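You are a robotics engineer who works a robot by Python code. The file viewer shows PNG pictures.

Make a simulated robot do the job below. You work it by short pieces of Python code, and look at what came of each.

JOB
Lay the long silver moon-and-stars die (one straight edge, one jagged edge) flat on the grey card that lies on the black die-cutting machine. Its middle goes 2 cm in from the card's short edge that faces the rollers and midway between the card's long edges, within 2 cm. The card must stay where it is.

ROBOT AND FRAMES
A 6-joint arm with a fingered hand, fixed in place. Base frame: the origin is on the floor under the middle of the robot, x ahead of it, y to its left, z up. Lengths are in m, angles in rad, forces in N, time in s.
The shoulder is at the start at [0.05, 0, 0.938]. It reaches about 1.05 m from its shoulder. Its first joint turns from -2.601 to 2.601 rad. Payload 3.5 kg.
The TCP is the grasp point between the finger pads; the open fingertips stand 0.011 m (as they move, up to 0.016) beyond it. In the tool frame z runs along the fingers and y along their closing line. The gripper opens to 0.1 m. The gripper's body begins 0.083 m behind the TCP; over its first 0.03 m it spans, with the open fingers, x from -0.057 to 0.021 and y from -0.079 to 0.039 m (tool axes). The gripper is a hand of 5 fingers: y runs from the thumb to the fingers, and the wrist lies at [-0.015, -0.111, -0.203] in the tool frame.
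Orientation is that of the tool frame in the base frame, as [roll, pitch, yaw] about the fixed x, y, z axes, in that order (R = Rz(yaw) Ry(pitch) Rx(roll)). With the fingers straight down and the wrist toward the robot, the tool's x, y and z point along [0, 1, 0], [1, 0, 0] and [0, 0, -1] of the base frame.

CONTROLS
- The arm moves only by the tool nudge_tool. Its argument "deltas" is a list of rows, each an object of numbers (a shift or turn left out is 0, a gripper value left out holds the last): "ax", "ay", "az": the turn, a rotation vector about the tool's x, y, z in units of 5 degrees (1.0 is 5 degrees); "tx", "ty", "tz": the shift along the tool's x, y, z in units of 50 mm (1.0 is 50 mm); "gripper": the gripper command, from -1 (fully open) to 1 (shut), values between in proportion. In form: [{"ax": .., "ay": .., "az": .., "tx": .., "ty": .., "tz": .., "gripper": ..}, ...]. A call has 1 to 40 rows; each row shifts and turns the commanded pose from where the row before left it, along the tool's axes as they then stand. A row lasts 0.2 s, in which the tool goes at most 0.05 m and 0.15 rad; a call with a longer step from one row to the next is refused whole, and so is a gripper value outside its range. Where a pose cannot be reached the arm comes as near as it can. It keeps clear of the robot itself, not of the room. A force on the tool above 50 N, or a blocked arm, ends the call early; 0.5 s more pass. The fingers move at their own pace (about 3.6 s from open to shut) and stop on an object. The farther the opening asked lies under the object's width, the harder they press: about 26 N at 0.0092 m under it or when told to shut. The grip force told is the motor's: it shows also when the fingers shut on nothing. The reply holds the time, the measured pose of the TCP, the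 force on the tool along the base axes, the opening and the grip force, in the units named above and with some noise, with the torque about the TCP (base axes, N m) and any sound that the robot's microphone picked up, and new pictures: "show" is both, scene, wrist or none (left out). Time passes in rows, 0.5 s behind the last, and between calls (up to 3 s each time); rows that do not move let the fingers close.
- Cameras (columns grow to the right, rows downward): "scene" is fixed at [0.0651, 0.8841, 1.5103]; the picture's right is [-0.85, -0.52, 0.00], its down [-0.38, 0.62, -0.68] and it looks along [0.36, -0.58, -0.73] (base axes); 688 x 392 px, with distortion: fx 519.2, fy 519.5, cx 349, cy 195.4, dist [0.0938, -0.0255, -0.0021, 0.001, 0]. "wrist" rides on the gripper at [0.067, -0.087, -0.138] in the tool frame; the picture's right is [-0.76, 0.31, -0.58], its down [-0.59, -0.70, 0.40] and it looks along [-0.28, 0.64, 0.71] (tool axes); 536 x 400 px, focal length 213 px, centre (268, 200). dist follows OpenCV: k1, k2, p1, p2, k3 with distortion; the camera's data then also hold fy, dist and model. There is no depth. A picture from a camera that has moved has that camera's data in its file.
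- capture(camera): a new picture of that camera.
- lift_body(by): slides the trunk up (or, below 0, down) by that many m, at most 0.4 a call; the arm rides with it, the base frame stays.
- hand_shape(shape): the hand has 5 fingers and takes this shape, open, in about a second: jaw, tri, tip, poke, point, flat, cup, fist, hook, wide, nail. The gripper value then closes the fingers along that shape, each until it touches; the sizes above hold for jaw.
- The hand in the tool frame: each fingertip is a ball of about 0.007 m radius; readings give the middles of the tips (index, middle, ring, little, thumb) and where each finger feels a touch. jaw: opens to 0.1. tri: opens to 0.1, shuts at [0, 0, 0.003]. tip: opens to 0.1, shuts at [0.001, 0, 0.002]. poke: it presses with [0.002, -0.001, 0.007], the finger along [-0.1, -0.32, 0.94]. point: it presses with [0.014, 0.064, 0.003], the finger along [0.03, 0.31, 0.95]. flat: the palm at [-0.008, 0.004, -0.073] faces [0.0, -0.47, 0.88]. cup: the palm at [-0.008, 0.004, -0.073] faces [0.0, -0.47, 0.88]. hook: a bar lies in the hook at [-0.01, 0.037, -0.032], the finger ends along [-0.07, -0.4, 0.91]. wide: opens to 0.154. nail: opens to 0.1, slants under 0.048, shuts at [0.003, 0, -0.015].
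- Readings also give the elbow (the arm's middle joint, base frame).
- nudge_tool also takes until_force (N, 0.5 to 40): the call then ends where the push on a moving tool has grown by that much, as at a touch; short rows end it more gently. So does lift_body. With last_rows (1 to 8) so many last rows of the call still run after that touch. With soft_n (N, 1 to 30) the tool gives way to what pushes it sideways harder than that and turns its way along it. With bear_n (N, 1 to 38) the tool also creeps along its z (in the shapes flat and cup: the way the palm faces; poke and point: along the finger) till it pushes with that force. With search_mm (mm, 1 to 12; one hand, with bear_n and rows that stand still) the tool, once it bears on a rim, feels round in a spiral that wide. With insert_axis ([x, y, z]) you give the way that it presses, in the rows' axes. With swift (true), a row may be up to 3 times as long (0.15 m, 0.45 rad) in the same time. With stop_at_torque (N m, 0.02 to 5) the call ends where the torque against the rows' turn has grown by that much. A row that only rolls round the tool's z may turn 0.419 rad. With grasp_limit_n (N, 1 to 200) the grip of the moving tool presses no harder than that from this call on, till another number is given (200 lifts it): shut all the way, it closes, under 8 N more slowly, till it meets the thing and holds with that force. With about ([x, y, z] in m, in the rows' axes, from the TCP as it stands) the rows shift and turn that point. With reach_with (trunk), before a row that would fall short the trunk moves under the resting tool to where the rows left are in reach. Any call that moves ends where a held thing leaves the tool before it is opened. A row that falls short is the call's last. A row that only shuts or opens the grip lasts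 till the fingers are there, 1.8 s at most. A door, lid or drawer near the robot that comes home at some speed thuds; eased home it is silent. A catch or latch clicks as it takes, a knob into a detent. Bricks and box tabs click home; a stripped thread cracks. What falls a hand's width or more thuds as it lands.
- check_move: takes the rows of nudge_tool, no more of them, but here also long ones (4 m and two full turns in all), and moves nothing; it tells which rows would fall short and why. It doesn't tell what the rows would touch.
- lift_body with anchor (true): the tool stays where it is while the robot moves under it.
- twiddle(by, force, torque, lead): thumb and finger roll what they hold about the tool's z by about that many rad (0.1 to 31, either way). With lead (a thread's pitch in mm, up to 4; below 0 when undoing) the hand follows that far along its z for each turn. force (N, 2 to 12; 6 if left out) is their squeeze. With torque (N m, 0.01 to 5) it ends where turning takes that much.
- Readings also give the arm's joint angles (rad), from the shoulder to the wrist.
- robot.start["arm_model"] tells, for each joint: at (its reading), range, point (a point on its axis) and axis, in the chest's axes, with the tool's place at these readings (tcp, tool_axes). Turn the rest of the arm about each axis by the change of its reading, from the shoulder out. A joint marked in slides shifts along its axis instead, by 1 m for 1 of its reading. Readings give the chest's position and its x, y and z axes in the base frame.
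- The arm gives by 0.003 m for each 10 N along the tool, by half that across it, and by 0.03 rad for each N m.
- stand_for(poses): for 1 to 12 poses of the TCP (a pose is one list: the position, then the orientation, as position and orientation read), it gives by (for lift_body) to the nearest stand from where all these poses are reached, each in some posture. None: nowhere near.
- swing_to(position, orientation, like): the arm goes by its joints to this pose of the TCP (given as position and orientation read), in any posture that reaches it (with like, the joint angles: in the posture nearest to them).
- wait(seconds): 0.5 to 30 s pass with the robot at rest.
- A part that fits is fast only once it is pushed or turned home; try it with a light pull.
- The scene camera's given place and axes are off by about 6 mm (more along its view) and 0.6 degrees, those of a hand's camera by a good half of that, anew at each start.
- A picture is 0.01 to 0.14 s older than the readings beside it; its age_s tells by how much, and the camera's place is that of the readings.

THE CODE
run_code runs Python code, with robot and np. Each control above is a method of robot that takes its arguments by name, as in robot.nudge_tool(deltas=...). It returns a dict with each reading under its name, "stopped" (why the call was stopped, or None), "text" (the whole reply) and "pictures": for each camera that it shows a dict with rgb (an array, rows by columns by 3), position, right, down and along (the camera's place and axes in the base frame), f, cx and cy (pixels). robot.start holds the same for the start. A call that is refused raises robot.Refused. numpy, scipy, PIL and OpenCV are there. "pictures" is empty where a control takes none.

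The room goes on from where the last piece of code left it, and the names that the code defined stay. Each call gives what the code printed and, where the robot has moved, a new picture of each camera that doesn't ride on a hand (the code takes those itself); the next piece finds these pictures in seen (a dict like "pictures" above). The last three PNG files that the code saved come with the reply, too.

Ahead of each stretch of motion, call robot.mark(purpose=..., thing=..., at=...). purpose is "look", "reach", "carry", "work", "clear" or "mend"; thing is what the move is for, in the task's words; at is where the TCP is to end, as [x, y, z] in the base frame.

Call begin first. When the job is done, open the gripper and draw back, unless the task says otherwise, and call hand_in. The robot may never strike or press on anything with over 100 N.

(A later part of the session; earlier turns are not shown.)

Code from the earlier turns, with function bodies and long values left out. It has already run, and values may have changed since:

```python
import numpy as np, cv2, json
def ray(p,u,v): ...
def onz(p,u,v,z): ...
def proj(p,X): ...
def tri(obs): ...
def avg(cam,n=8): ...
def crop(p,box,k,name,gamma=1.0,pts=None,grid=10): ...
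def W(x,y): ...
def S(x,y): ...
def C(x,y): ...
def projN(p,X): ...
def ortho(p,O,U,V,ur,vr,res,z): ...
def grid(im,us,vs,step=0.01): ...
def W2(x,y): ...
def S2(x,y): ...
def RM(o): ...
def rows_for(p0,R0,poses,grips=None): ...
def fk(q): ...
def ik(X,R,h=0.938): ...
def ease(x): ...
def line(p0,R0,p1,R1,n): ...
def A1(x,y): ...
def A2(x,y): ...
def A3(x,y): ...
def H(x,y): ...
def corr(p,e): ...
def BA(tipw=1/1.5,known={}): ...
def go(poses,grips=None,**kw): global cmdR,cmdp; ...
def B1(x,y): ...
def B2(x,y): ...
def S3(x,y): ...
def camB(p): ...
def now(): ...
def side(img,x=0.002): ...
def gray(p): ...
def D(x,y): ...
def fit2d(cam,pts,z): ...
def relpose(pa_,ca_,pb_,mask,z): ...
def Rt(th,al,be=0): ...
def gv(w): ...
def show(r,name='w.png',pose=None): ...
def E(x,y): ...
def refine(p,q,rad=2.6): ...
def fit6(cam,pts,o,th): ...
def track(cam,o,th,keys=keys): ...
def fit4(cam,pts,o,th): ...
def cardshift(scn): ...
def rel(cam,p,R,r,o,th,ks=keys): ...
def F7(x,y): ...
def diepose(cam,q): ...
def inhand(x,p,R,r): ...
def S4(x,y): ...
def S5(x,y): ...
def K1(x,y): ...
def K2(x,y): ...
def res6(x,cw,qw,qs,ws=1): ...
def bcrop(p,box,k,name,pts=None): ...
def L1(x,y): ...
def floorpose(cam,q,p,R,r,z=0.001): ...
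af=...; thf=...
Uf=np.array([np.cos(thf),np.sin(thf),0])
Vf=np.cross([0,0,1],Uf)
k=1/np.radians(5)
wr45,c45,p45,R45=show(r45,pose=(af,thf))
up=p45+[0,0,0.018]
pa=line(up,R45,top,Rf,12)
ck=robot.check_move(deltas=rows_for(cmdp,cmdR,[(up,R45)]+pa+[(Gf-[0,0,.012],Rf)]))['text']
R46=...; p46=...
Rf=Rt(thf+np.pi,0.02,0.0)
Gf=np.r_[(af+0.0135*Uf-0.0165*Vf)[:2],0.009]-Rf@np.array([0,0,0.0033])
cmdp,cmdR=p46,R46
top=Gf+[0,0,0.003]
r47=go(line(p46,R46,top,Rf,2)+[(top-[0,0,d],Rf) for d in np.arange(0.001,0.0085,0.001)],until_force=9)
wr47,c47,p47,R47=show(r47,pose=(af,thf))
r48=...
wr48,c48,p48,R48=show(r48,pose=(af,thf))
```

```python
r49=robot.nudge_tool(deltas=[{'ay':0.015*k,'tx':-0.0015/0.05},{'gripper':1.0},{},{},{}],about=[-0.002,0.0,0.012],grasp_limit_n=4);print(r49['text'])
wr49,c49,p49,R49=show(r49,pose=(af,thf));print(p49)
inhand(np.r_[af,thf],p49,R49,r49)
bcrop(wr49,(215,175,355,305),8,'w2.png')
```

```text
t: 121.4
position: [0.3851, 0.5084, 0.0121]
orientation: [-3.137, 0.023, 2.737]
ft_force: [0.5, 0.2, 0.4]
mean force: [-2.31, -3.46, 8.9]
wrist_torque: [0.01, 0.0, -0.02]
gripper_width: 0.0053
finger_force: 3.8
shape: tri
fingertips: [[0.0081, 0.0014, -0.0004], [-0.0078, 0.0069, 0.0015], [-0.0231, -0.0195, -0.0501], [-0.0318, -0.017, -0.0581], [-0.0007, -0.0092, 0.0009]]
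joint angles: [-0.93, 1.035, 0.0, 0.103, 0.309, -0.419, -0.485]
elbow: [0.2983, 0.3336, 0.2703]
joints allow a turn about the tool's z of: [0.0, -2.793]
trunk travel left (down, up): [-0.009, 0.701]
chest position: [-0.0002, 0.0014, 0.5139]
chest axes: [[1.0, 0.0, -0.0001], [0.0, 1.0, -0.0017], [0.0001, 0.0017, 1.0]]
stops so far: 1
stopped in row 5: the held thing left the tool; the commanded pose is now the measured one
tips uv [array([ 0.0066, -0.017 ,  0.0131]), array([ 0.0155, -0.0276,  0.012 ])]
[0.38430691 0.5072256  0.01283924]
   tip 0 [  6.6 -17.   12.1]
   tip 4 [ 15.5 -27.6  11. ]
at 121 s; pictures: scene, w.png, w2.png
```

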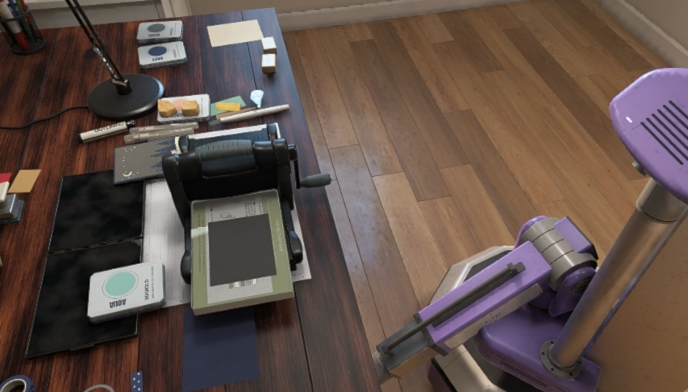

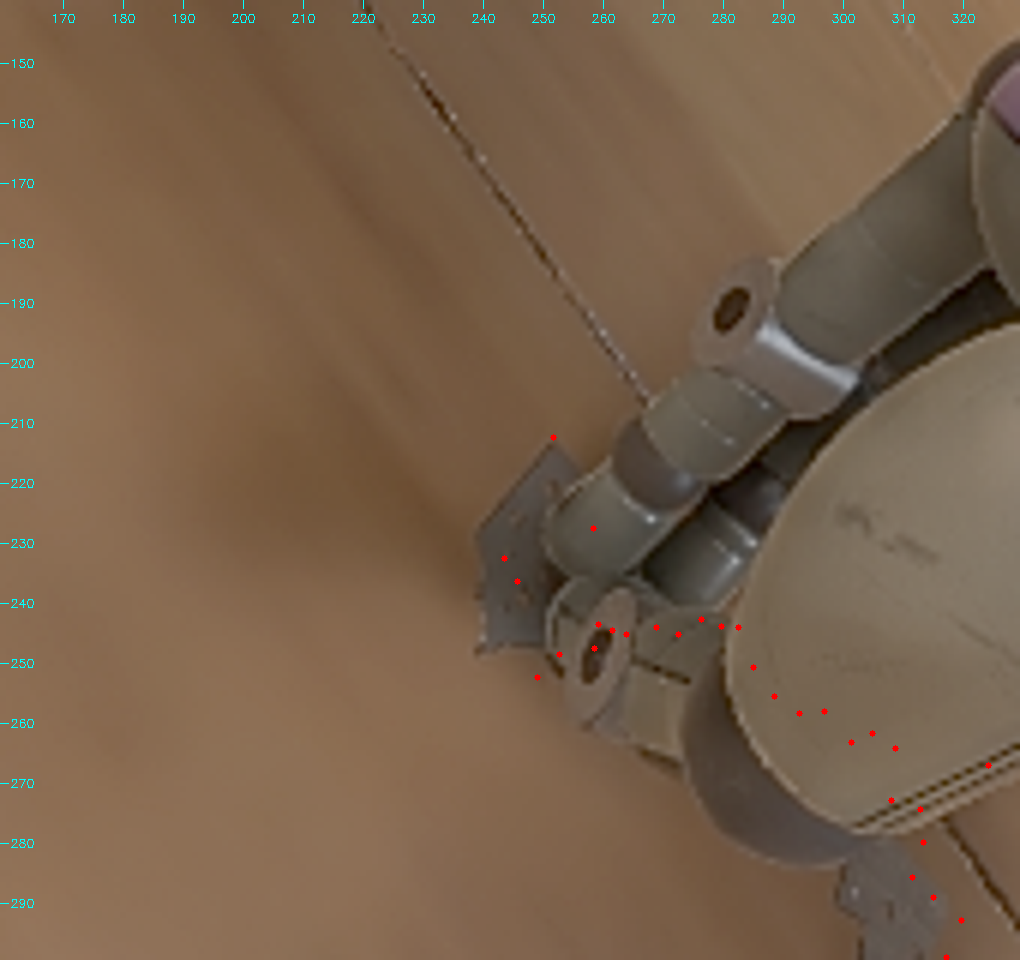

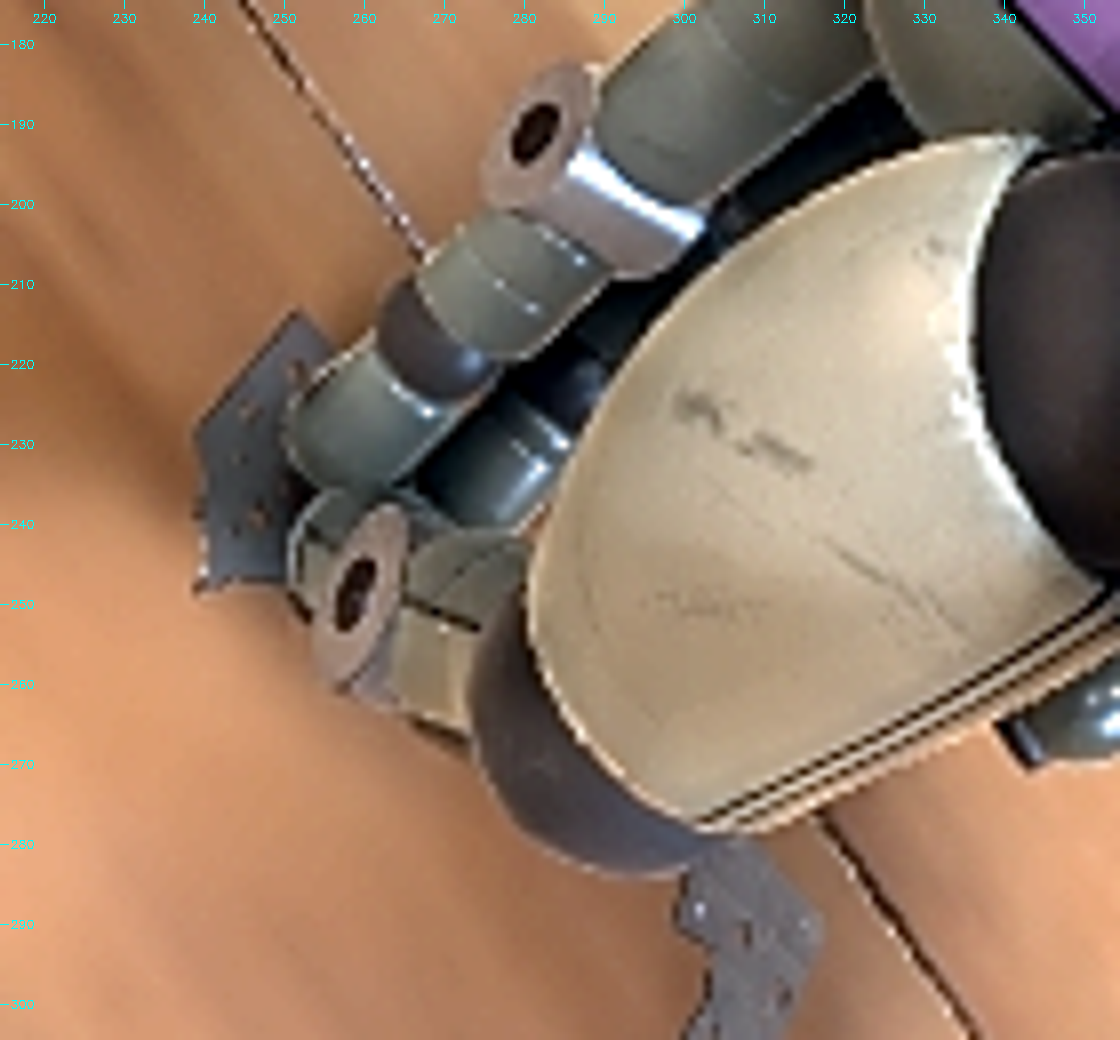

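```python
def L2(x,y): return (215+x/8-.5,175+y/8-.5)
af,thf=floorpose(c49,dict(near=L2(297,310),peak=L2(195,592),shn=L2(192,432),s11=L2(293,370),s10=L2(249,410),s9=L2(257,517),far=L2(826,917),s4=L2(747,933),s3=L2(786,992)),p49,R49,r49)
def setdie():
    global Uf,Vf
    Uf=np.array([np.cos(thf),np.sin(thf),0]);Vf=np.cross([0,0,1],Uf)
setdie()
Rf=Rt(thf+np.pi,0.0,0.015)
Gf=np.r_[(af+0.052*Uf-0.007*Vf)[:2],0.0]-Rf@np.array([-0.005,-0.0007,0.012]);print(Gf,ik(Gf,Rf,0.514))
cmdp,cmdR=p49,R49
up=p49+[0,0,0.006];top=Gf+[0,0,0.007]
pa=[(up,R49)]+line(up,R49,top,Rf,5)
ck=robot.check_move(deltas=rows_for(cmdp,cmdR,pa+[(Gf-[0,0,.006],Rf)]))['text'];print(ck)
if ck.startswith('every row'):
    robot.mark(purpose='mend',thing='long silver moon-and-stars die',at=[float(x) for x in Gf])
    r50=go(pa,[gv(0.008)]+[None]*5)
    wr50,c50,p50,R50=show(r50,pose=(af,thf));print(p50)
    bcrop(wr50,(185,175,325,305),8,'w2.png',pts=[proj(c50,p50+R50@np.array(r50['fingertips'][i])) for i in (0,1,4)])
```

```text
flat [0.378  0.5298 0.001 ] -38.26 0.00075 | z free [ 0.3777  0.5297  0.0015 -0.669 ] 0.77 | 6dof [ 3.786e-01  5.302e-01 -3.000e-04] [ -0.9  -0.9 -38.8] 0.62
   tip 0 [ 10.7 -14.6  12.1]
   tip 4 [ 22.  -22.5  11. ]
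[0.4111936  0.4956007  0.01207365] (array([-0.916,  1.032, -0.   ,  0.105,  0.008, -0.388,  0.011]), np.float64(0.0))
every row is in reach
fingertips at the last pose, as now bent (base frame): [[0.406, 0.503, 0.005], [0.422, 0.496, 0.003], [0.417, 0.466, 0.055], [0.426, 0.462, 0.063], [0.405, 0.489, 0.004]]
t: 123.0
position: [0.4107, 0.4961, 0.0171]
orientation: [3.137, -0.017, 2.477]
ft_force: [-0.7, 0.8, -0.6]
wrist_torque: [-0.03, -0.01, 0.02]
gripper_width: 0.0092
finger_force: 0.2
shape: tri
fingertips: [[0.0084, 0.0112, 0.0033], [-0.0092, 0.011, 0.0035], [-0.0235, -0.0157, -0.0408], [-0.0336, -0.0163, -0.0485], [0.0001, -0.0116, 0.0019]]
joint angles: [-0.913, 1.042, 0.0, 0.099, 0.024, -0.391, -0.005]
elbow: [0.3015, 0.3287, 0.2696]
joints allow a turn about the tool's z of: [0.0, 0.0]
trunk travel left (down, up): [-0.009, 0.701]
chest position: [-0.0002, 0.0012, 0.514]
chest axes: [[1.0, 0.0, -0.0002], [0.0, 1.0, -0.0017], [0.0002, 0.0017, 1.0]]
stops so far: 1
tips uv [array([0.0384, 0.0051, 0.0157]), array([ 0.0468, -0.0177,  0.0169])]
[0.41111722 0.49592198 0.01886083]
at 123 s; pictures: scene, w.png, w2.png
```

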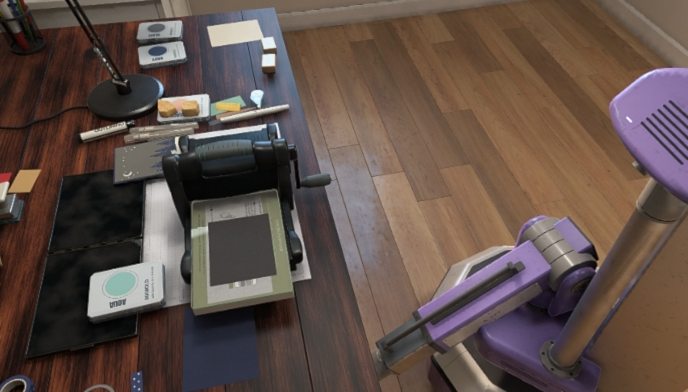

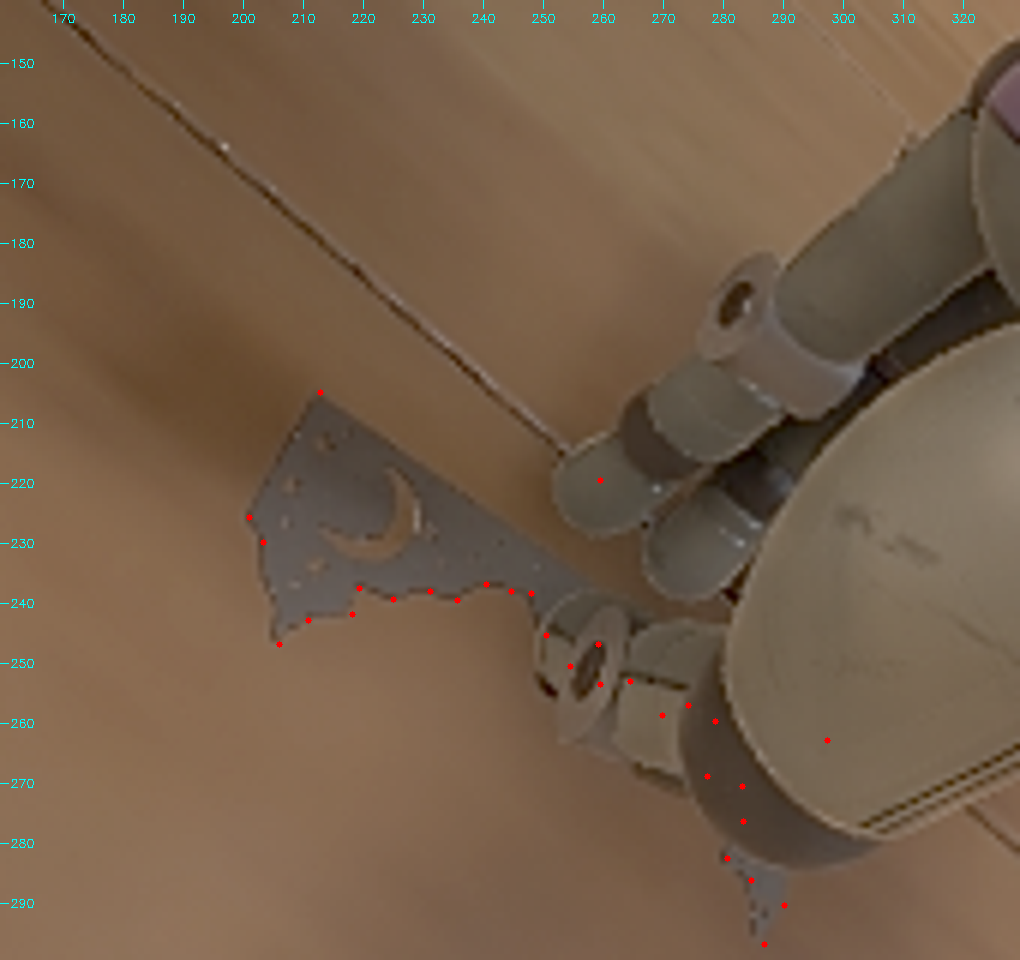

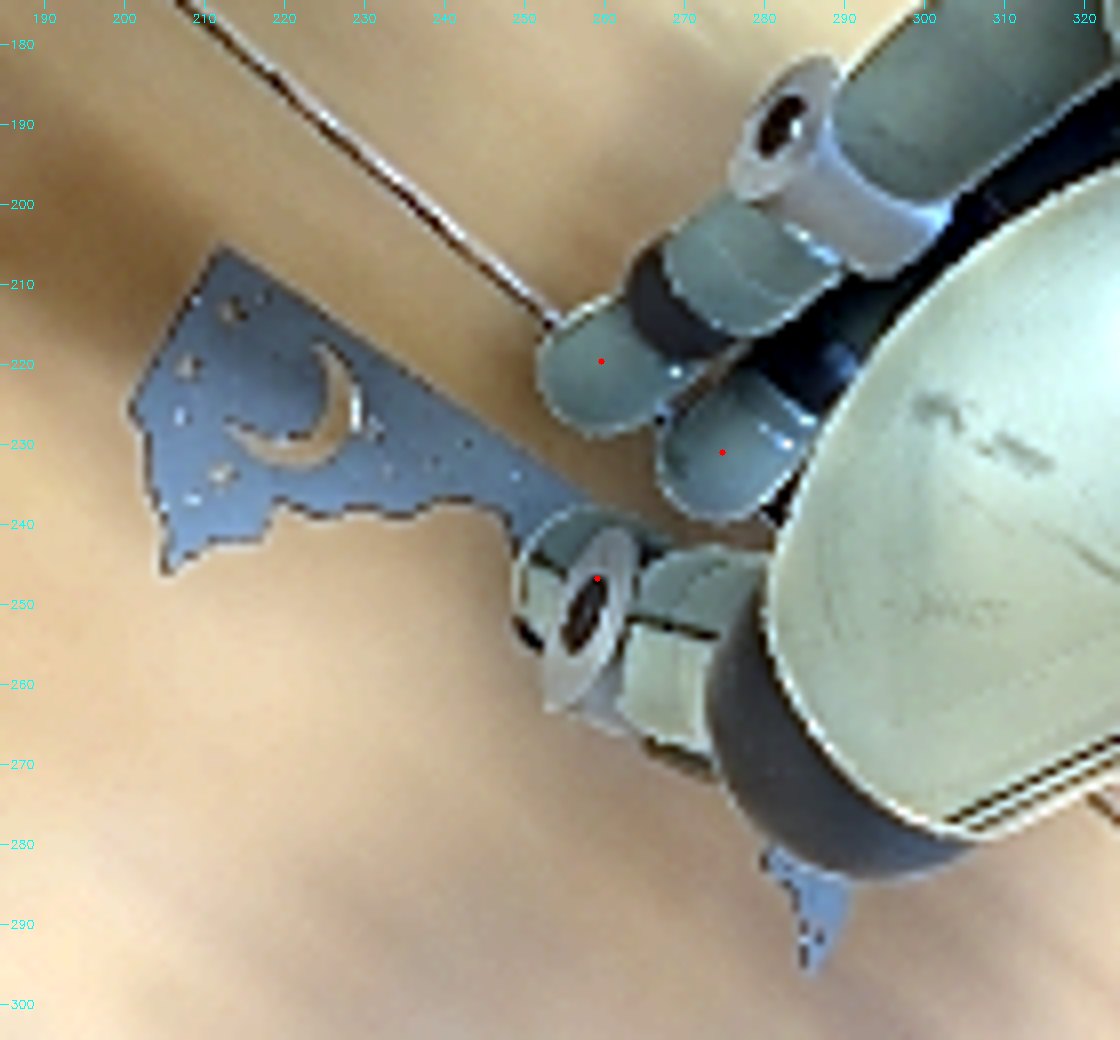

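```python
cmdp,cmdR=p50,R50
top=p50+0.0012*Uf-0.0002*Vf-[0,0,0.003]
Rf=Rt(thf+np.pi,-0.02,0.02)
r51=go(line(p50,R50,top,Rf,3)+[(top-[0,0,d],Rf) for d in np.arange(0.0007,0.008,0.0007)],[gv(0.003)]+[None]*13,until_force=4)
wr51,c51,p51,R51=show(r51,pose=(af,thf));print(p51)
inhand(np.r_[af,thf],p51,R51,r51)
```

```text
t: 125.6
position: [0.4097, 0.4963, 0.0135]
orientation: [3.126, -0.019, 2.47]
ft_force: [0.0, -0.8, 0.2]
wrist_torque: [0.01, 0.01, -0.01]
gripper_width: 0.0026
finger_force: 0.0
shape: tri
fingertips: [[0.0081, 0.0089, 0.0029], [-0.0095, 0.0084, 0.0045], [-0.024, -0.0161, -0.0396], [-0.0332, -0.0161, -0.0473], [0.0005, -0.01, 0.0027]]
touch: [-, -, -, -, [0.0033, -0.0125, 0.0128]]
joint angles: [-0.915, 1.028, 0.0, 0.101, 0.016, -0.365, 0.01]
elbow: [0.301, 0.3255, 0.2678]
joints allow a turn about the tool's z of: [0.0, 0.0]
trunk travel left (down, up): [-0.009, 0.701]
chest position: [-0.0002, 0.0013, 0.514]
chest axes: [[1.0, 0.0, -0.0001], [0.0, 1.0, -0.0017], [0.0001, 0.0017, 1.0]]
stops so far: 1
stopped in row 10: the force on the tool changed by as much as was asked; the commanded pose now lies on the row's line, as far along as the tool got
tips uv [array([0.0395, 0.0024, 0.012 ]), array([ 0.047 , -0.0166,  0.0118])]
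[0.41130847 0.49512242 0.01461949]
   tip 0 [39.5  2.4 11. ]
   tip 4 [ 47.  -16.6  10.8]
   touch [ 44.  -18.9   0.7]
at 126 s; pictures: scene, w.png
```

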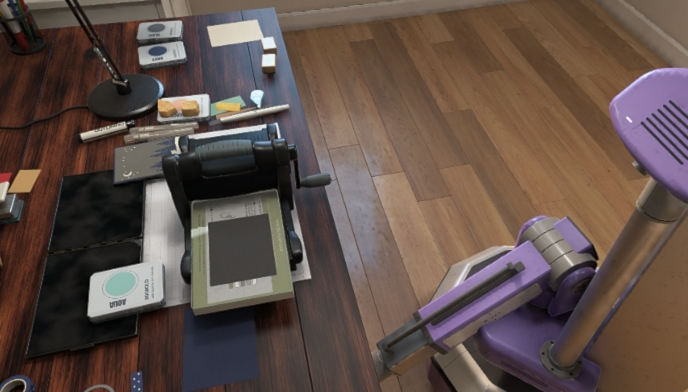

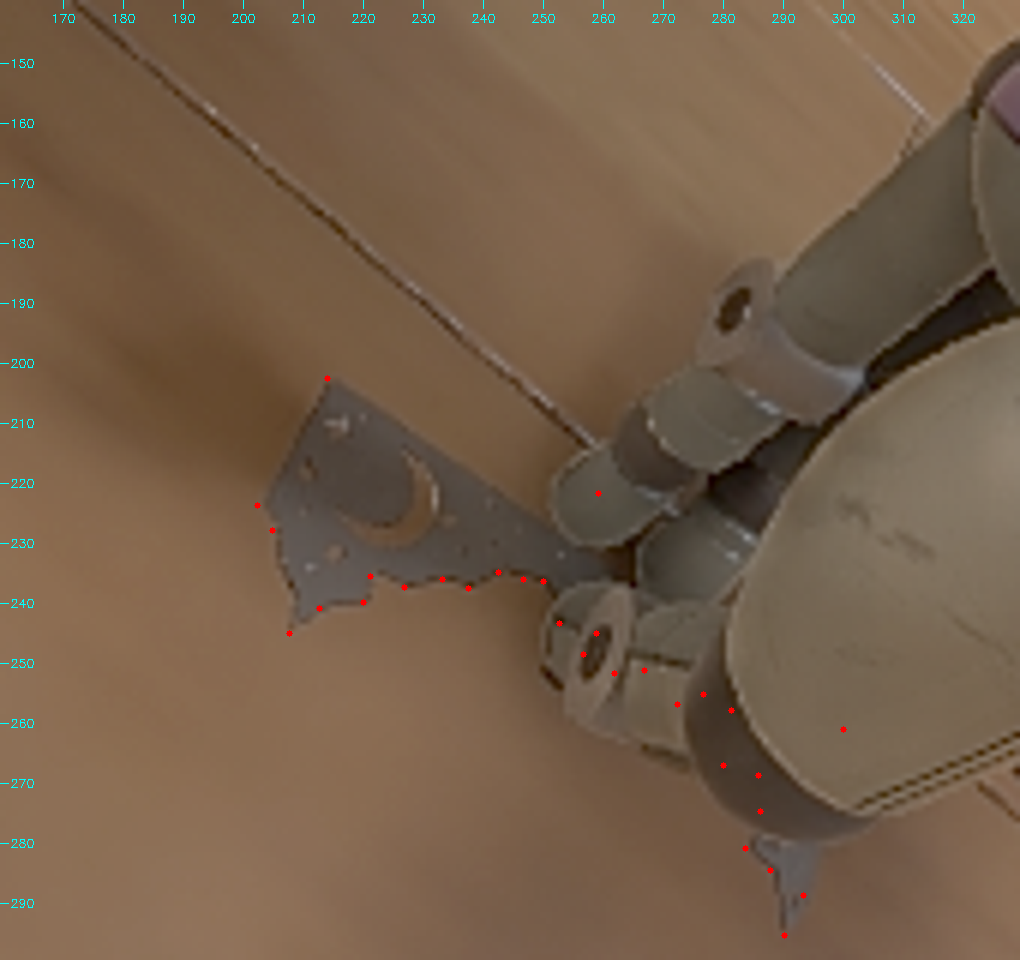

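```python
r52=robot.nudge_tool(deltas=[{'ax':0.012*k,'ay':0.012*k,'tx':-0.0007/0.05}]*2+[{}]*3,about=[0.0,-0.0125,0.0128],bear_n=3);print(r52['text'])
wr52,c52,p52,R52=show(r52,pose=(af,thf));print(p52)
inhand(np.r_[af,thf],p52,R52,r52)
```

```text
t: 127.1
position: [0.4132, 0.4941, 0.0124]
orientation: [-3.132, -0.04, 2.468]
ft_force: [-0.5, -0.1, 2.4]
mean force: [-1.1, 0.93, 2.62]
wrist_torque: [-0.03, 0.03, 0.02]
gripper_width: 0.0029
finger_force: 0.1
shape: tri
fingertips: [[0.0081, 0.0089, 0.0029], [-0.009, 0.0083, 0.0045], [-0.024, -0.0161, -0.0396], [-0.0332, -0.0161, -0.0473], [0.0005, -0.01, 0.0027]]
touch: [-, [-0.0114, 0.0094, 0.0126], -, -, [0.0027, -0.012, 0.0127]]
joint angles: [-0.901, 1.035, 0.0, 0.105, 0.08, -0.398, -0.045]
elbow: [0.3106, 0.3289, 0.2673]
joints allow a turn about the tool's z of: [0.0, 0.0]
trunk travel left (down, up): [-0.009, 0.701]
chest position: [-0.0003, 0.0012, 0.514]
chest axes: [[1.0, 0.0, 0.0], [0.0, 1.0, -0.0015], [0.0, 0.0015, 1.0]]
stops so far: 1
tips uv [array([0.041 , 0.002 , 0.0117]), array([ 0.0485, -0.0169,  0.0117])]
[0.41238292 0.49394074 0.01428788]
   tip 0 [41.   2.  10.7]
   tip 4 [ 48.5 -16.9  10.7]
   touch [60.   2.4  0.2]
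   touch [ 45.9 -18.9   0.8]
at 127 s; pictures: scene, w.png
```

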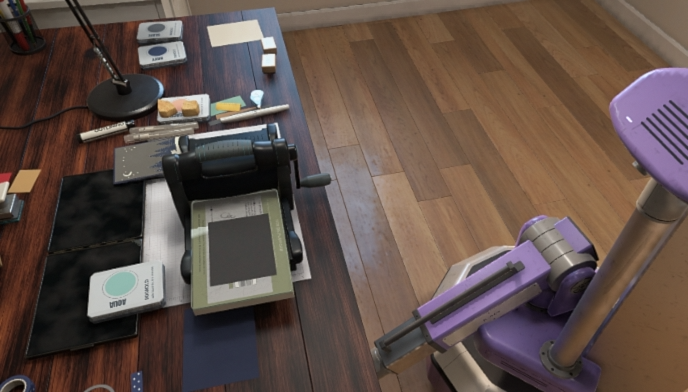

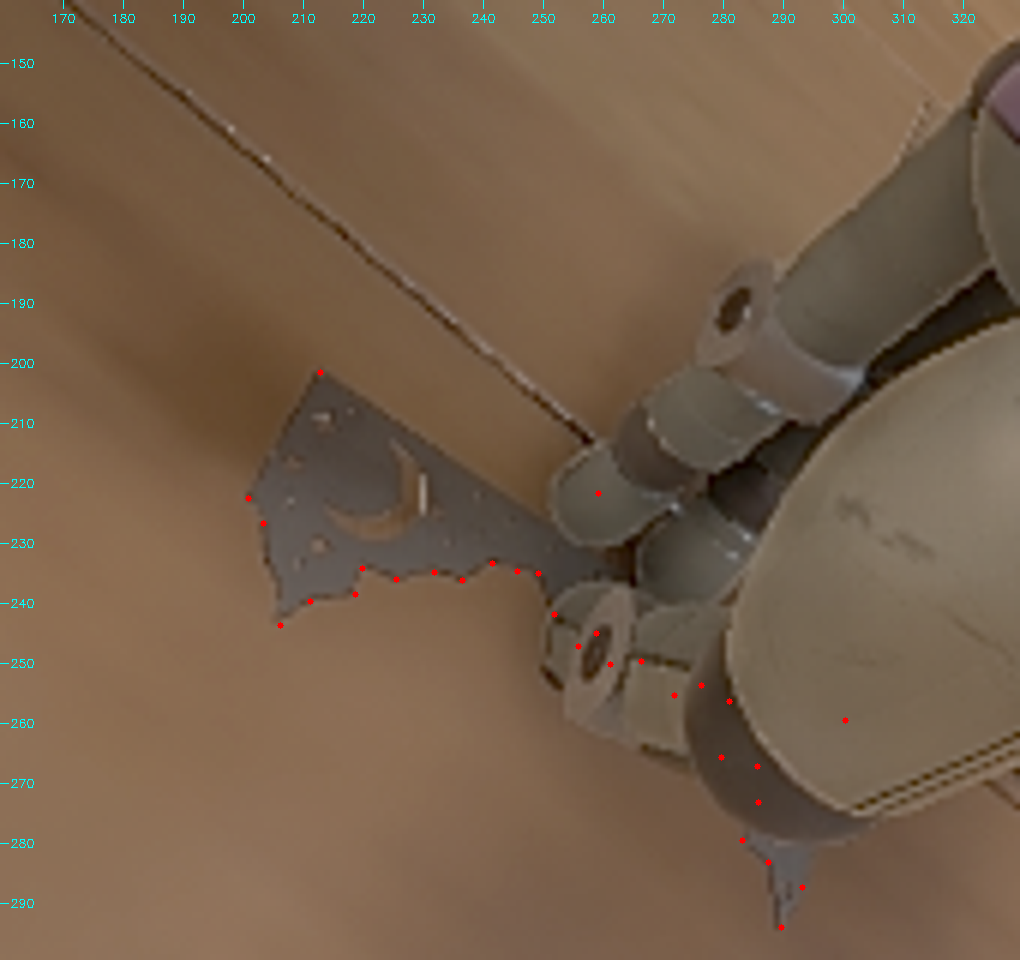

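```python
r53=robot.nudge_tool(deltas=[{'gripper':1.0},{},{}],bear_n=2.5,grasp_limit_n=4);print(r53['text'])
wr53,c53,p53,R53=show(r53,pose=(af,thf));print(p53)
inhand(np.r_[af,thf],p53,R53,r53)
```

```text
t: 128.4
position: [0.4134, 0.4943, 0.0126]
orientation: [-3.132, -0.04, 2.468]
ft_force: [0.6, -0.4, 2.0]
mean force: [0.92, 1.12, 2.52]
wrist_torque: [-0.01, -0.04, -0.02]
gripper_width: 0.0015
finger_force: 4.2
shape: tri
fingertips: [[0.0086, 0.0064, 0.0011], [-0.0089, 0.0036, 0.0046], [-0.0235, -0.0184, -0.049], [-0.0317, -0.0174, -0.057], [0.0001, -0.0035, 0.0017]]
touch: [-, [-0.0089, 0.0034, 0.0085], -, -, -]
joint angles: [-0.901, 1.037, 0.0, 0.105, 0.079, -0.398, -0.044]
elbow: [0.3088, 0.3276, 0.2699]
joints allow a turn about the tool's z of: [0.0, 0.0]
trunk travel left (down, up): [-0.009, 0.701]
chest position: [-0.0003, 0.0012, 0.514]
chest axes: [[1.0, 0.0, -0.0001], [0.0, 1.0, -0.0015], [0.0001, 0.0015, 1.0]]
stops so far: 1
tips uv [array([ 0.0406, -0.0002,  0.0136]), array([ 0.049 , -0.0102,  0.0127])]
[0.41253728 0.49408878 0.01441643]
   tip 0 [40.6 -0.2 12.6]
   tip 4 [ 49.  -10.2  11.7]
   touch [57.7 -3.4  4.5]
at 128 s; pictures: scene, w.png
```

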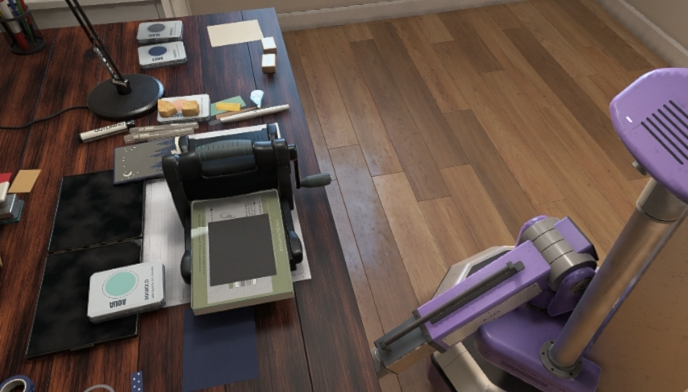

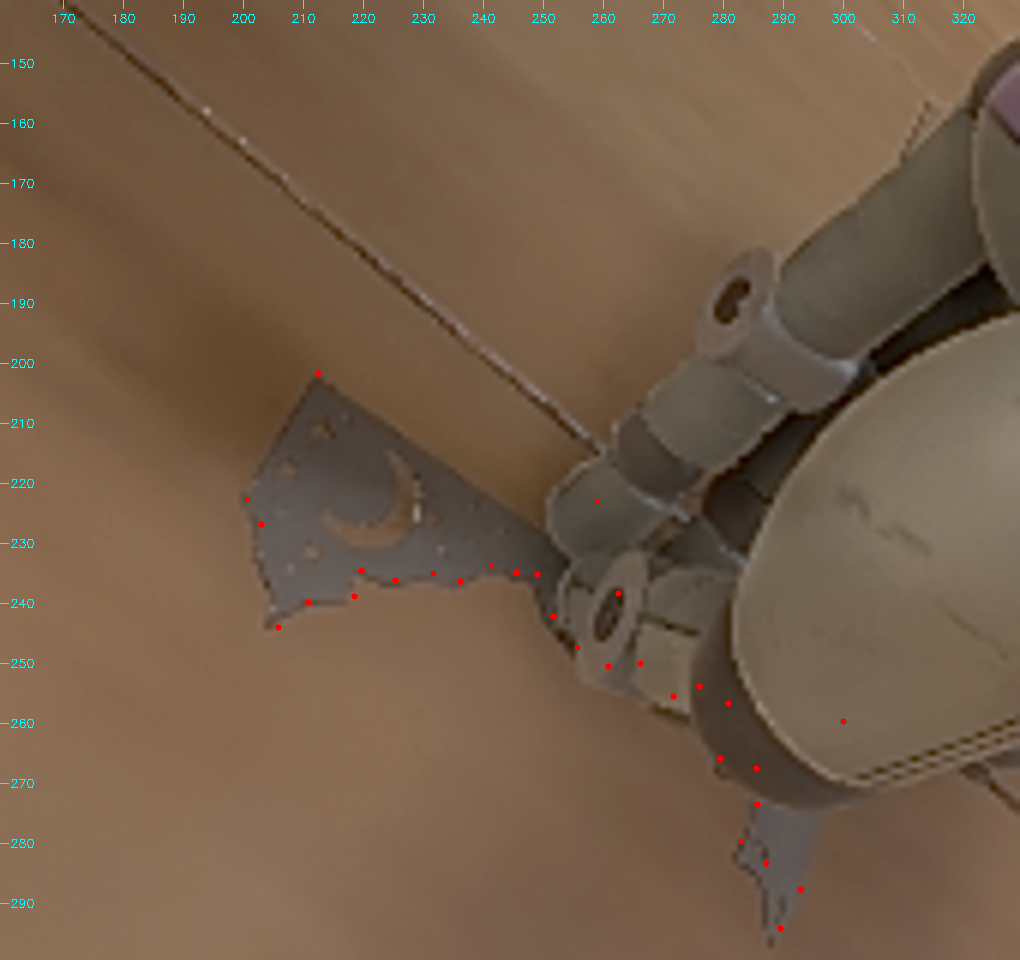

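```python
af,thf=floorpose(c53,dict(near=E(316,374),peak=E(265,631),shn=E(240,497),s11=E(322,428),s10=E(287,469),s9=E(312,551),s8=E(444,508),tip=E(770,950)),p53,R53,r53);setdie()
Rf=Rt(thf+np.pi,0.05,0.15)
nl=np.array([-0.0008,0.0005,0.0112])
Gf=np.r_[(af+0.0129*Uf-0.017*Vf)[:2],0.0]-Rf@nl;print(Gf,ik(Gf,Rf,0.514))
robot.mark(purpose='mend',thing='long silver moon-and-stars die',at=[float(x) for x in Gf])
cmdp,cmdR=p53,R53
up=p53+[0,0,0.011];top=Gf+[0,0,0.006]
pa=line(up,R53,top,Rf,14)
ck=robot.check_move(deltas=rows_for(cmdp,cmdR,[(up,R53)]+pa+[(Gf-[0,0,.008],Rf)]))['text'];print(ck)
if ck.startswith('every row'):
    r=go([(p53+[0,0,.005],R53),(up,R53)],[gv(0.01),None],grasp_limit_n=10)
    if not r['stopped']:
        robot.hand_shape(shape='tip')
        r54=go(pa,[gv(0.019)]+[None]*13)
        wr54,c54,p54,R54=show(r54,pose=(af,thf));print(p54)
        bcrop(wr54,(215,175,355,305),8,'w2.png',pts=[proj(c54,p54+R54@np.array(r54['fingertips'][i])) for i in (0,4)])
```

```text
flat [0.378  0.5298 0.001 ] -40.02 0.00233 | z free [ 0.3771  0.5293  0.0028 -0.6972] 2.14 | 6dof [0.3775 0.5295 0.003 ] [  5.7  -1.5 -40.1] 1.74
   tip 0 [40.6  1.  12.6]
   tip 4 [49.3 -8.7 11.7]
   touch [57.9 -1.6  4.5]
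[0.37766806 0.50796214 0.01120469] (array([-0.935,  1.031,  0.   ,  0.103,  0.203, -0.434, -0.046]), np.float64(0.0))
every row is in reach
fingertips at the last pose, as now bent (base frame): [[0.375, 0.518, 0.0], [0.387, 0.506, -0.005], [0.39, 0.476, 0.046], [0.399, 0.471, 0.053], [0.375, 0.505, -0.001]]
t: 129.4
position: [0.4122, 0.4944, 0.0221]
orientation: [-3.132, -0.04, 2.468]
ft_force: [-0.3, -0.7, -0.1]
wrist_torque: [0.04, 0.0, -0.02]
gripper_width: 0.0094
finger_force: 0.1
shape: tri
fingertips: [[0.0074, 0.0124, 0.0041], [-0.0095, 0.0116, 0.0029], [-0.0249, -0.0167, -0.0412], [-0.0337, -0.0162, -0.0513], [0.0006, -0.0133, 0.002]]
joint angles: [-0.901, 1.051, 0.0, 0.099, 0.077, -0.414, -0.042]
elbow: [0.3071, 0.325, 0.2756]
joints allow a turn about the tool's z of: [0.0, 0.0]
trunk travel left (down, up): [-0.009, 0.701]
chest position: [-0.0002, 0.0012, 0.514]
chest axes: [[1.0, 0.0, -0.0002], [0.0, 1.0, -0.0017], [0.0002, 0.0017, 1.0]]
stops so far: 1
t: 133.4
position: [0.3777, 0.5093, 0.0145]
orientation: [-3.094, -0.148, 2.442]
ft_force: [0.4, 0.3, 0.7]
wrist_torque: [0.0, -0.03, 0.0]
gripper_width: 0.0182
finger_force: 0.0
shape: tip
fingertips: [[0.0004, 0.0157, 0.0031], [-0.0084, -0.012, -0.0312], [-0.024, -0.016, -0.0404], [-0.0337, -0.0157, -0.049], [0.0005, -0.0182, 0.0033]]
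joint angles: [-0.932, 1.037, 0.0, 0.101, 0.211, -0.435, -0.056]
elbow: [0.2959, 0.3325, 0.2706]
joints allow a turn about the tool's z of: [0.0, 0.0]
trunk travel left (down, up): [-0.009, 0.701]
chest position: [-0.0002, 0.0013, 0.514]
chest axes: [[1.0, 0.0, -0.0001], [0.0, 1.0, -0.0017], [0.0001, 0.0017, 1.0]]
stops so far: 1
tips uv [array([ 0.0125, -0.0014,  0.0119]), array([ 0.0126, -0.0353,  0.0133])]
[0.37737072 0.50819156 0.01564581]
at 133 s; pictures: scene, w.png, w2.png
```

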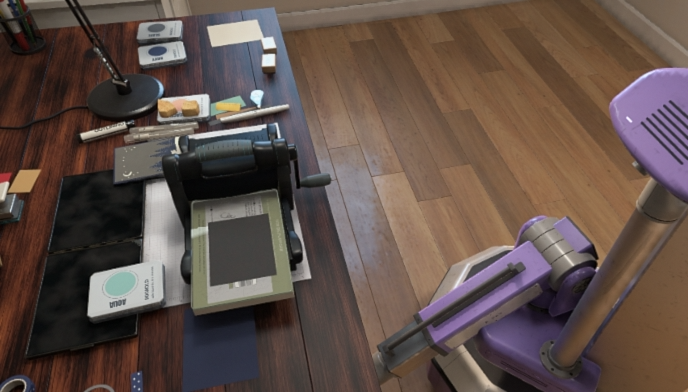

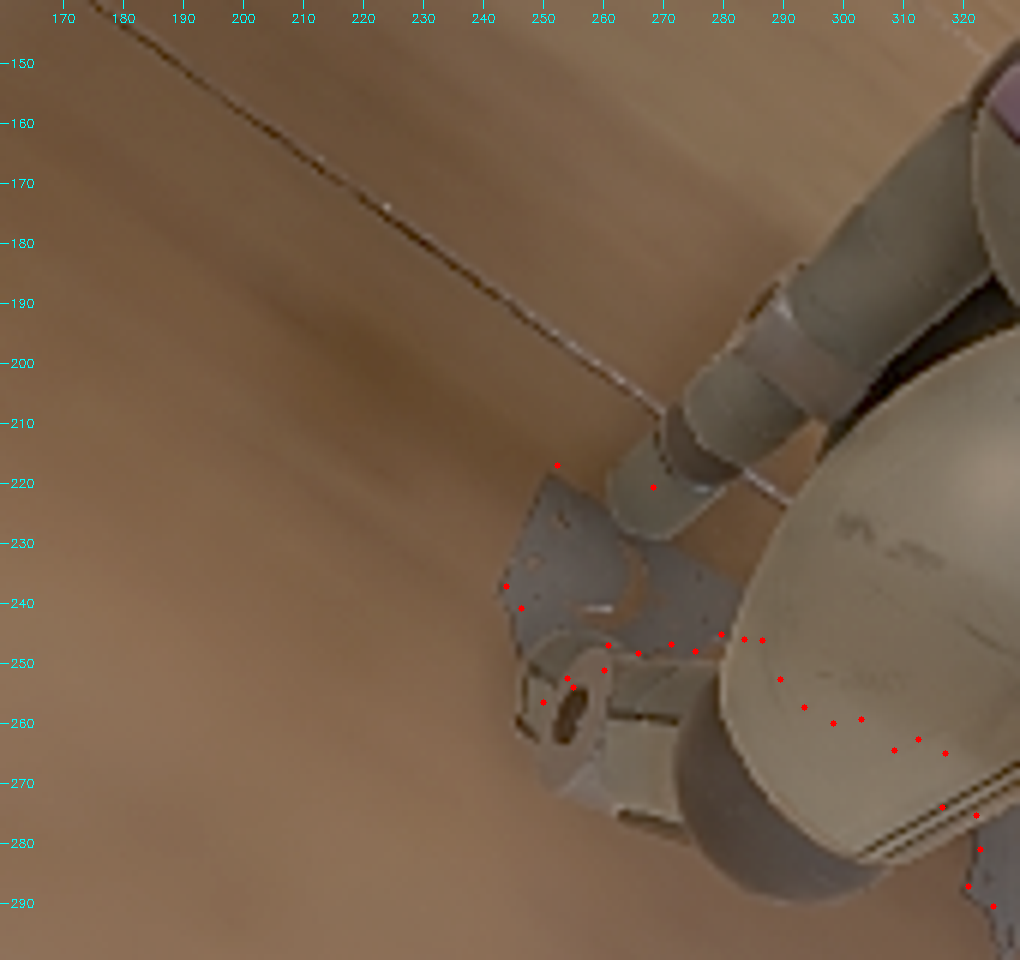

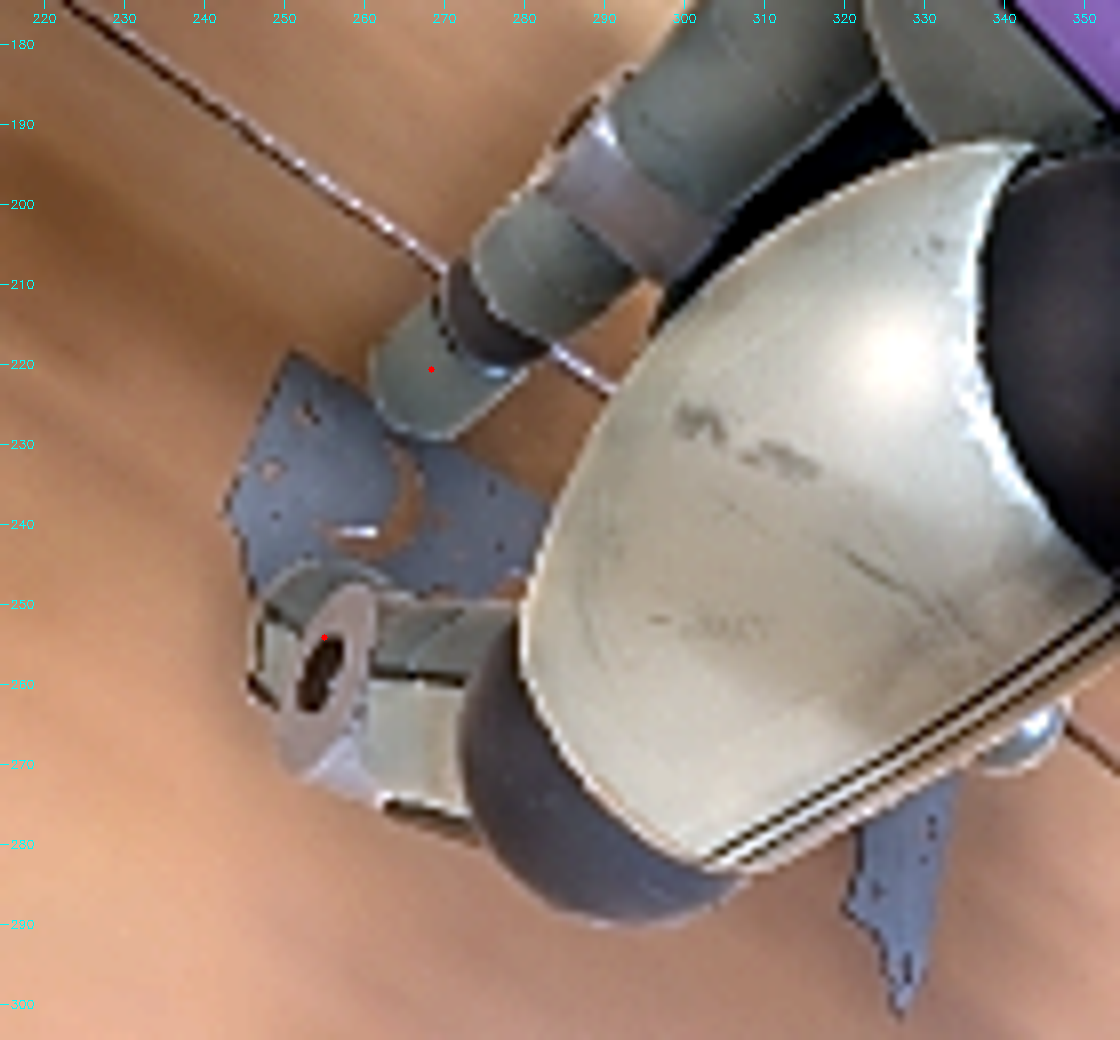

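```python
af,thf=floorpose(c54,dict(near=L2(288,349),shn=L2(220,510),s11=L2(304,414),s10=L2(272,468),s8=L2(443,522),tip=L2(901,1022),s1=L2(908,970),s2=L2(877,889),d8=L2(493,487),d7=L2(501,547),d12=L2(276,515)),p54,R54,r54);setdie()
Rf=Rt(thf+np.pi,0.055,0.15)
Gf=np.r_[(af+0.0129*Uf-0.017*Vf)[:2],0.0]-Rf@np.array([-0.0008,0.0,0.0115]);print(Gf-p54)
cmdp,cmdR=p54,R54
top=np.r_[Gf[:2],p54[2]-0.0005]
r55=go([(top,Rf)]+[(top-[0,0,d],Rf) for d in np.arange(0.0007,0.007,0.0007)],until_force=3)
r55=robot.nudge_tool(deltas=[{}]*4,bear_n=3);print(r55['text'])
wr55,c55,p55,R55=show(r55,pose=(af,thf));print(p55)
inhand(np.r_[af,thf],p55,R55,r55)
```

```text
flat [0.3765 0.5291 0.001 ] -39.6 0.0008 | z free [ 0.376   0.529   0.0017 -0.6914] 0.96 | 6dof [0.3763 0.5291 0.0013] [  0.1  -0.3 -39.7] 0.96
   tip 0 [13.2  0.  10.9]
   tip 4 [ 13.  -33.8  12.3]
[-0.00069119 -0.00055521 -0.00417277]
t: 135.6
position: [0.3774, 0.5081, 0.0115]
orientation: [-3.085, -0.151, 2.44]
ft_force: [0.1, 0.4, 0.7]
wrist_torque: [-0.01, 0.01, 0.0]
gripper_width: 0.0187
finger_force: 0.1
shape: tip
fingertips: [[0.0004, 0.0157, 0.0031], [-0.0084, -0.012, -0.0312], [-0.024, -0.016, -0.0404], [-0.0337, -0.0157, -0.049], [0.0005, -0.0182, 0.0033]]
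touch: [[-0.0003, 0.017, 0.0102], -, -, -, -]
joint angles: [-0.934, 1.033, 0.0, 0.101, 0.213, -0.44, -0.056]
elbow: [0.2959, 0.3353, 0.2686]
joints allow a turn about the tool's z of: [0.0, 0.0]
trunk travel left (down, up): [-0.009, 0.701]
chest position: [-0.0002, 0.0013, 0.514]
chest axes: [[1.0, 0.0, -0.0001], [0.0, 1.0, -0.0017], [0.0001, 0.0017, 1.0]]
stops so far: 1
stopped in row 8: the force on the tool changed by as much as was asked; the commanded pose now lies on the row's line, as far along as the tool got
t: 136.5
position: [0.3774, 0.5083, 0.0114]
orientation: [-3.085, -0.151, 2.44]
ft_force: [-1.5, -0.8, 2.3]
mean force: [-0.21, -0.15, 3.04]
wrist_torque: [-0.02, 0.01, -0.01]
gripper_width: 0.0188
finger_force: 0.0
shape: tip
fingertips: [[-0.0001, 0.0162, 0.0025], [-0.0084, -0.012, -0.0312], [-0.024, -0.016, -0.0404], [-0.0337, -0.0157, -0.049], [0.0005, -0.0182, 0.0033]]
touch: [[-0.0005, 0.0191, 0.009], -, -, -, [-0.0052, -0.0178, 0.012]]
joint angles: [-0.934, 1.033, 0.0, 0.101, 0.213, -0.44, -0.056]
elbow: [0.2959, 0.3353, 0.2686]
joints allow a turn about the tool's z of: [0.0, 0.0]
trunk travel left (down, up): [-0.009, 0.701]
chest position: [-0.0003, 0.0012, 0.514]
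chest axes: [[1.0, 0.0, 0.0], [0.0, 1.0, -0.0015], [0.0, 0.0015, 1.0]]
stops so far: 1
tips uv [array([ 0.0125, -0.0019,  0.0094]), array([ 0.0118, -0.0362,  0.0106])]
[0.37490496 0.50712044 0.01275867]
   tip 0 [12.5 -1.9  8.4]
   tip 4 [ 11.8 -36.2   9.6]
   touch [11.9  0.7  1.7]
   touch [ 16.1 -36.4   0.1]
at 137 s; pictures: scene, w.png
```

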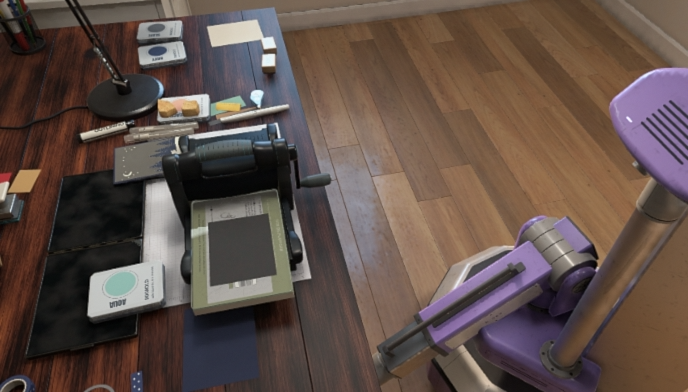

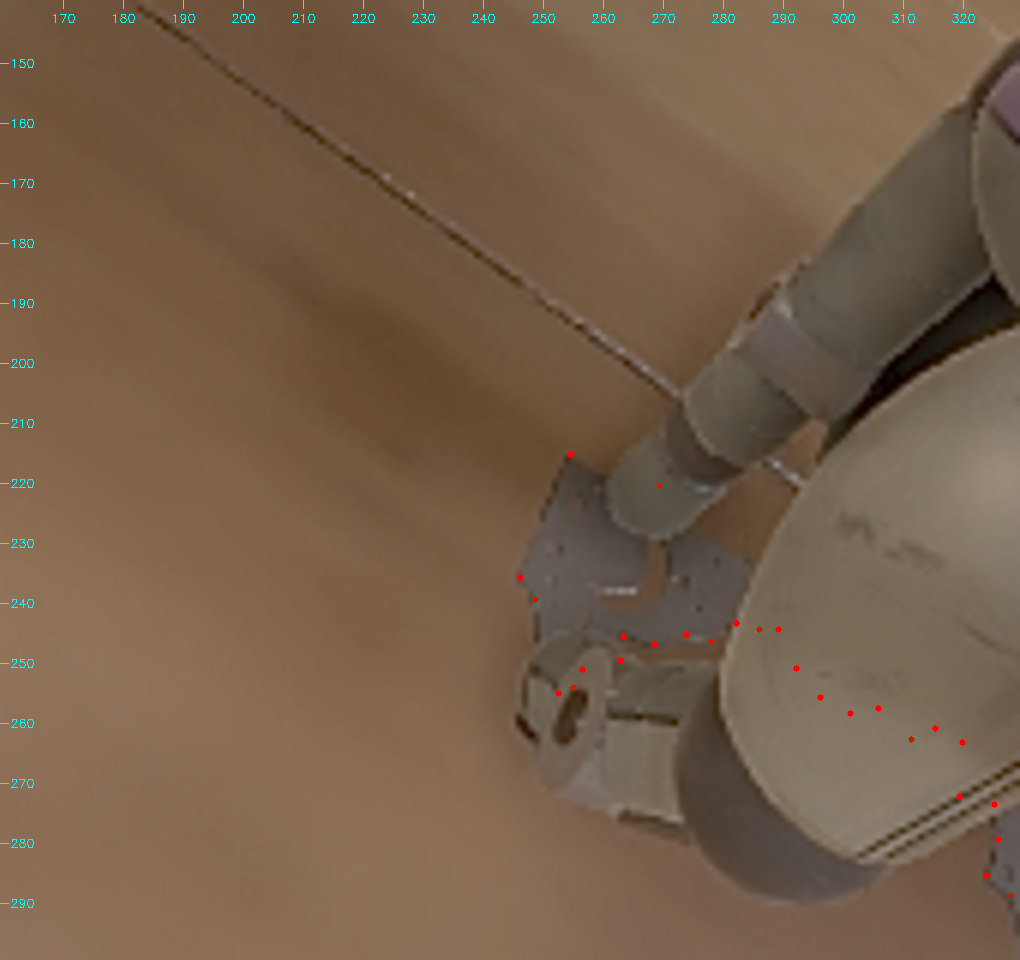

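```python
r56=robot.nudge_tool(deltas=[{'gripper':gv(0.0115)},{},{}],bear_n=3.5,grasp_limit_n=4);print(r56['text'])
wr56,c56,p56,R56=show(r56,pose=(af,thf));print(p56)
inhand(np.r_[af,thf],p56,R56,r56)
```

```text
t: 138.0
position: [0.3777, 0.5083, 0.0111]
orientation: [-3.085, -0.151, 2.44]
ft_force: [0.2, -0.7, 6.6]
mean force: [-0.18, -0.58, 3.25]
wrist_torque: [-0.12, 0.05, 0.01]
gripper_width: 0.016
finger_force: 4.3
shape: tip
fingertips: [[0.0014, 0.0138, 0.0035], [-0.0084, -0.015, -0.0422], [-0.0226, -0.0192, -0.0497], [-0.0322, -0.0173, -0.0588], [-0.0001, -0.016, 0.0031]]
touch: [[-0.0039, 0.0166, 0.0091], -, -, -, [-0.0011, -0.0166, 0.0112]]
joint angles: [-0.932, 1.033, 0.0, 0.103, 0.213, -0.442, -0.056]
elbow: [0.297, 0.3308, 0.2678]
joints allow a turn about the tool's z of: [0.0, 0.0]
trunk travel left (down, up): [-0.009, 0.701]
chest position: [-0.0003, 0.0011, 0.5141]
chest axes: [[1.0, 0.0, 0.0001], [0.0, 1.0, -0.0014], [-0.0001, 0.0014, 1.0]]
stops so far: 1
tips uv [array([ 0.0112, -0.0041,  0.0084]), array([ 0.0127, -0.0339,  0.0103])]
[0.37526509 0.50704605 0.01244335]
   tip 0 [11.2 -4.1  7.4]
   tip 4 [ 12.7 -33.9   9.3]
   touch [15.6 -1.7  0.9]
   touch [ 12.5 -34.9   1.2]
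at 138 s; pictures: scene, w.png
```

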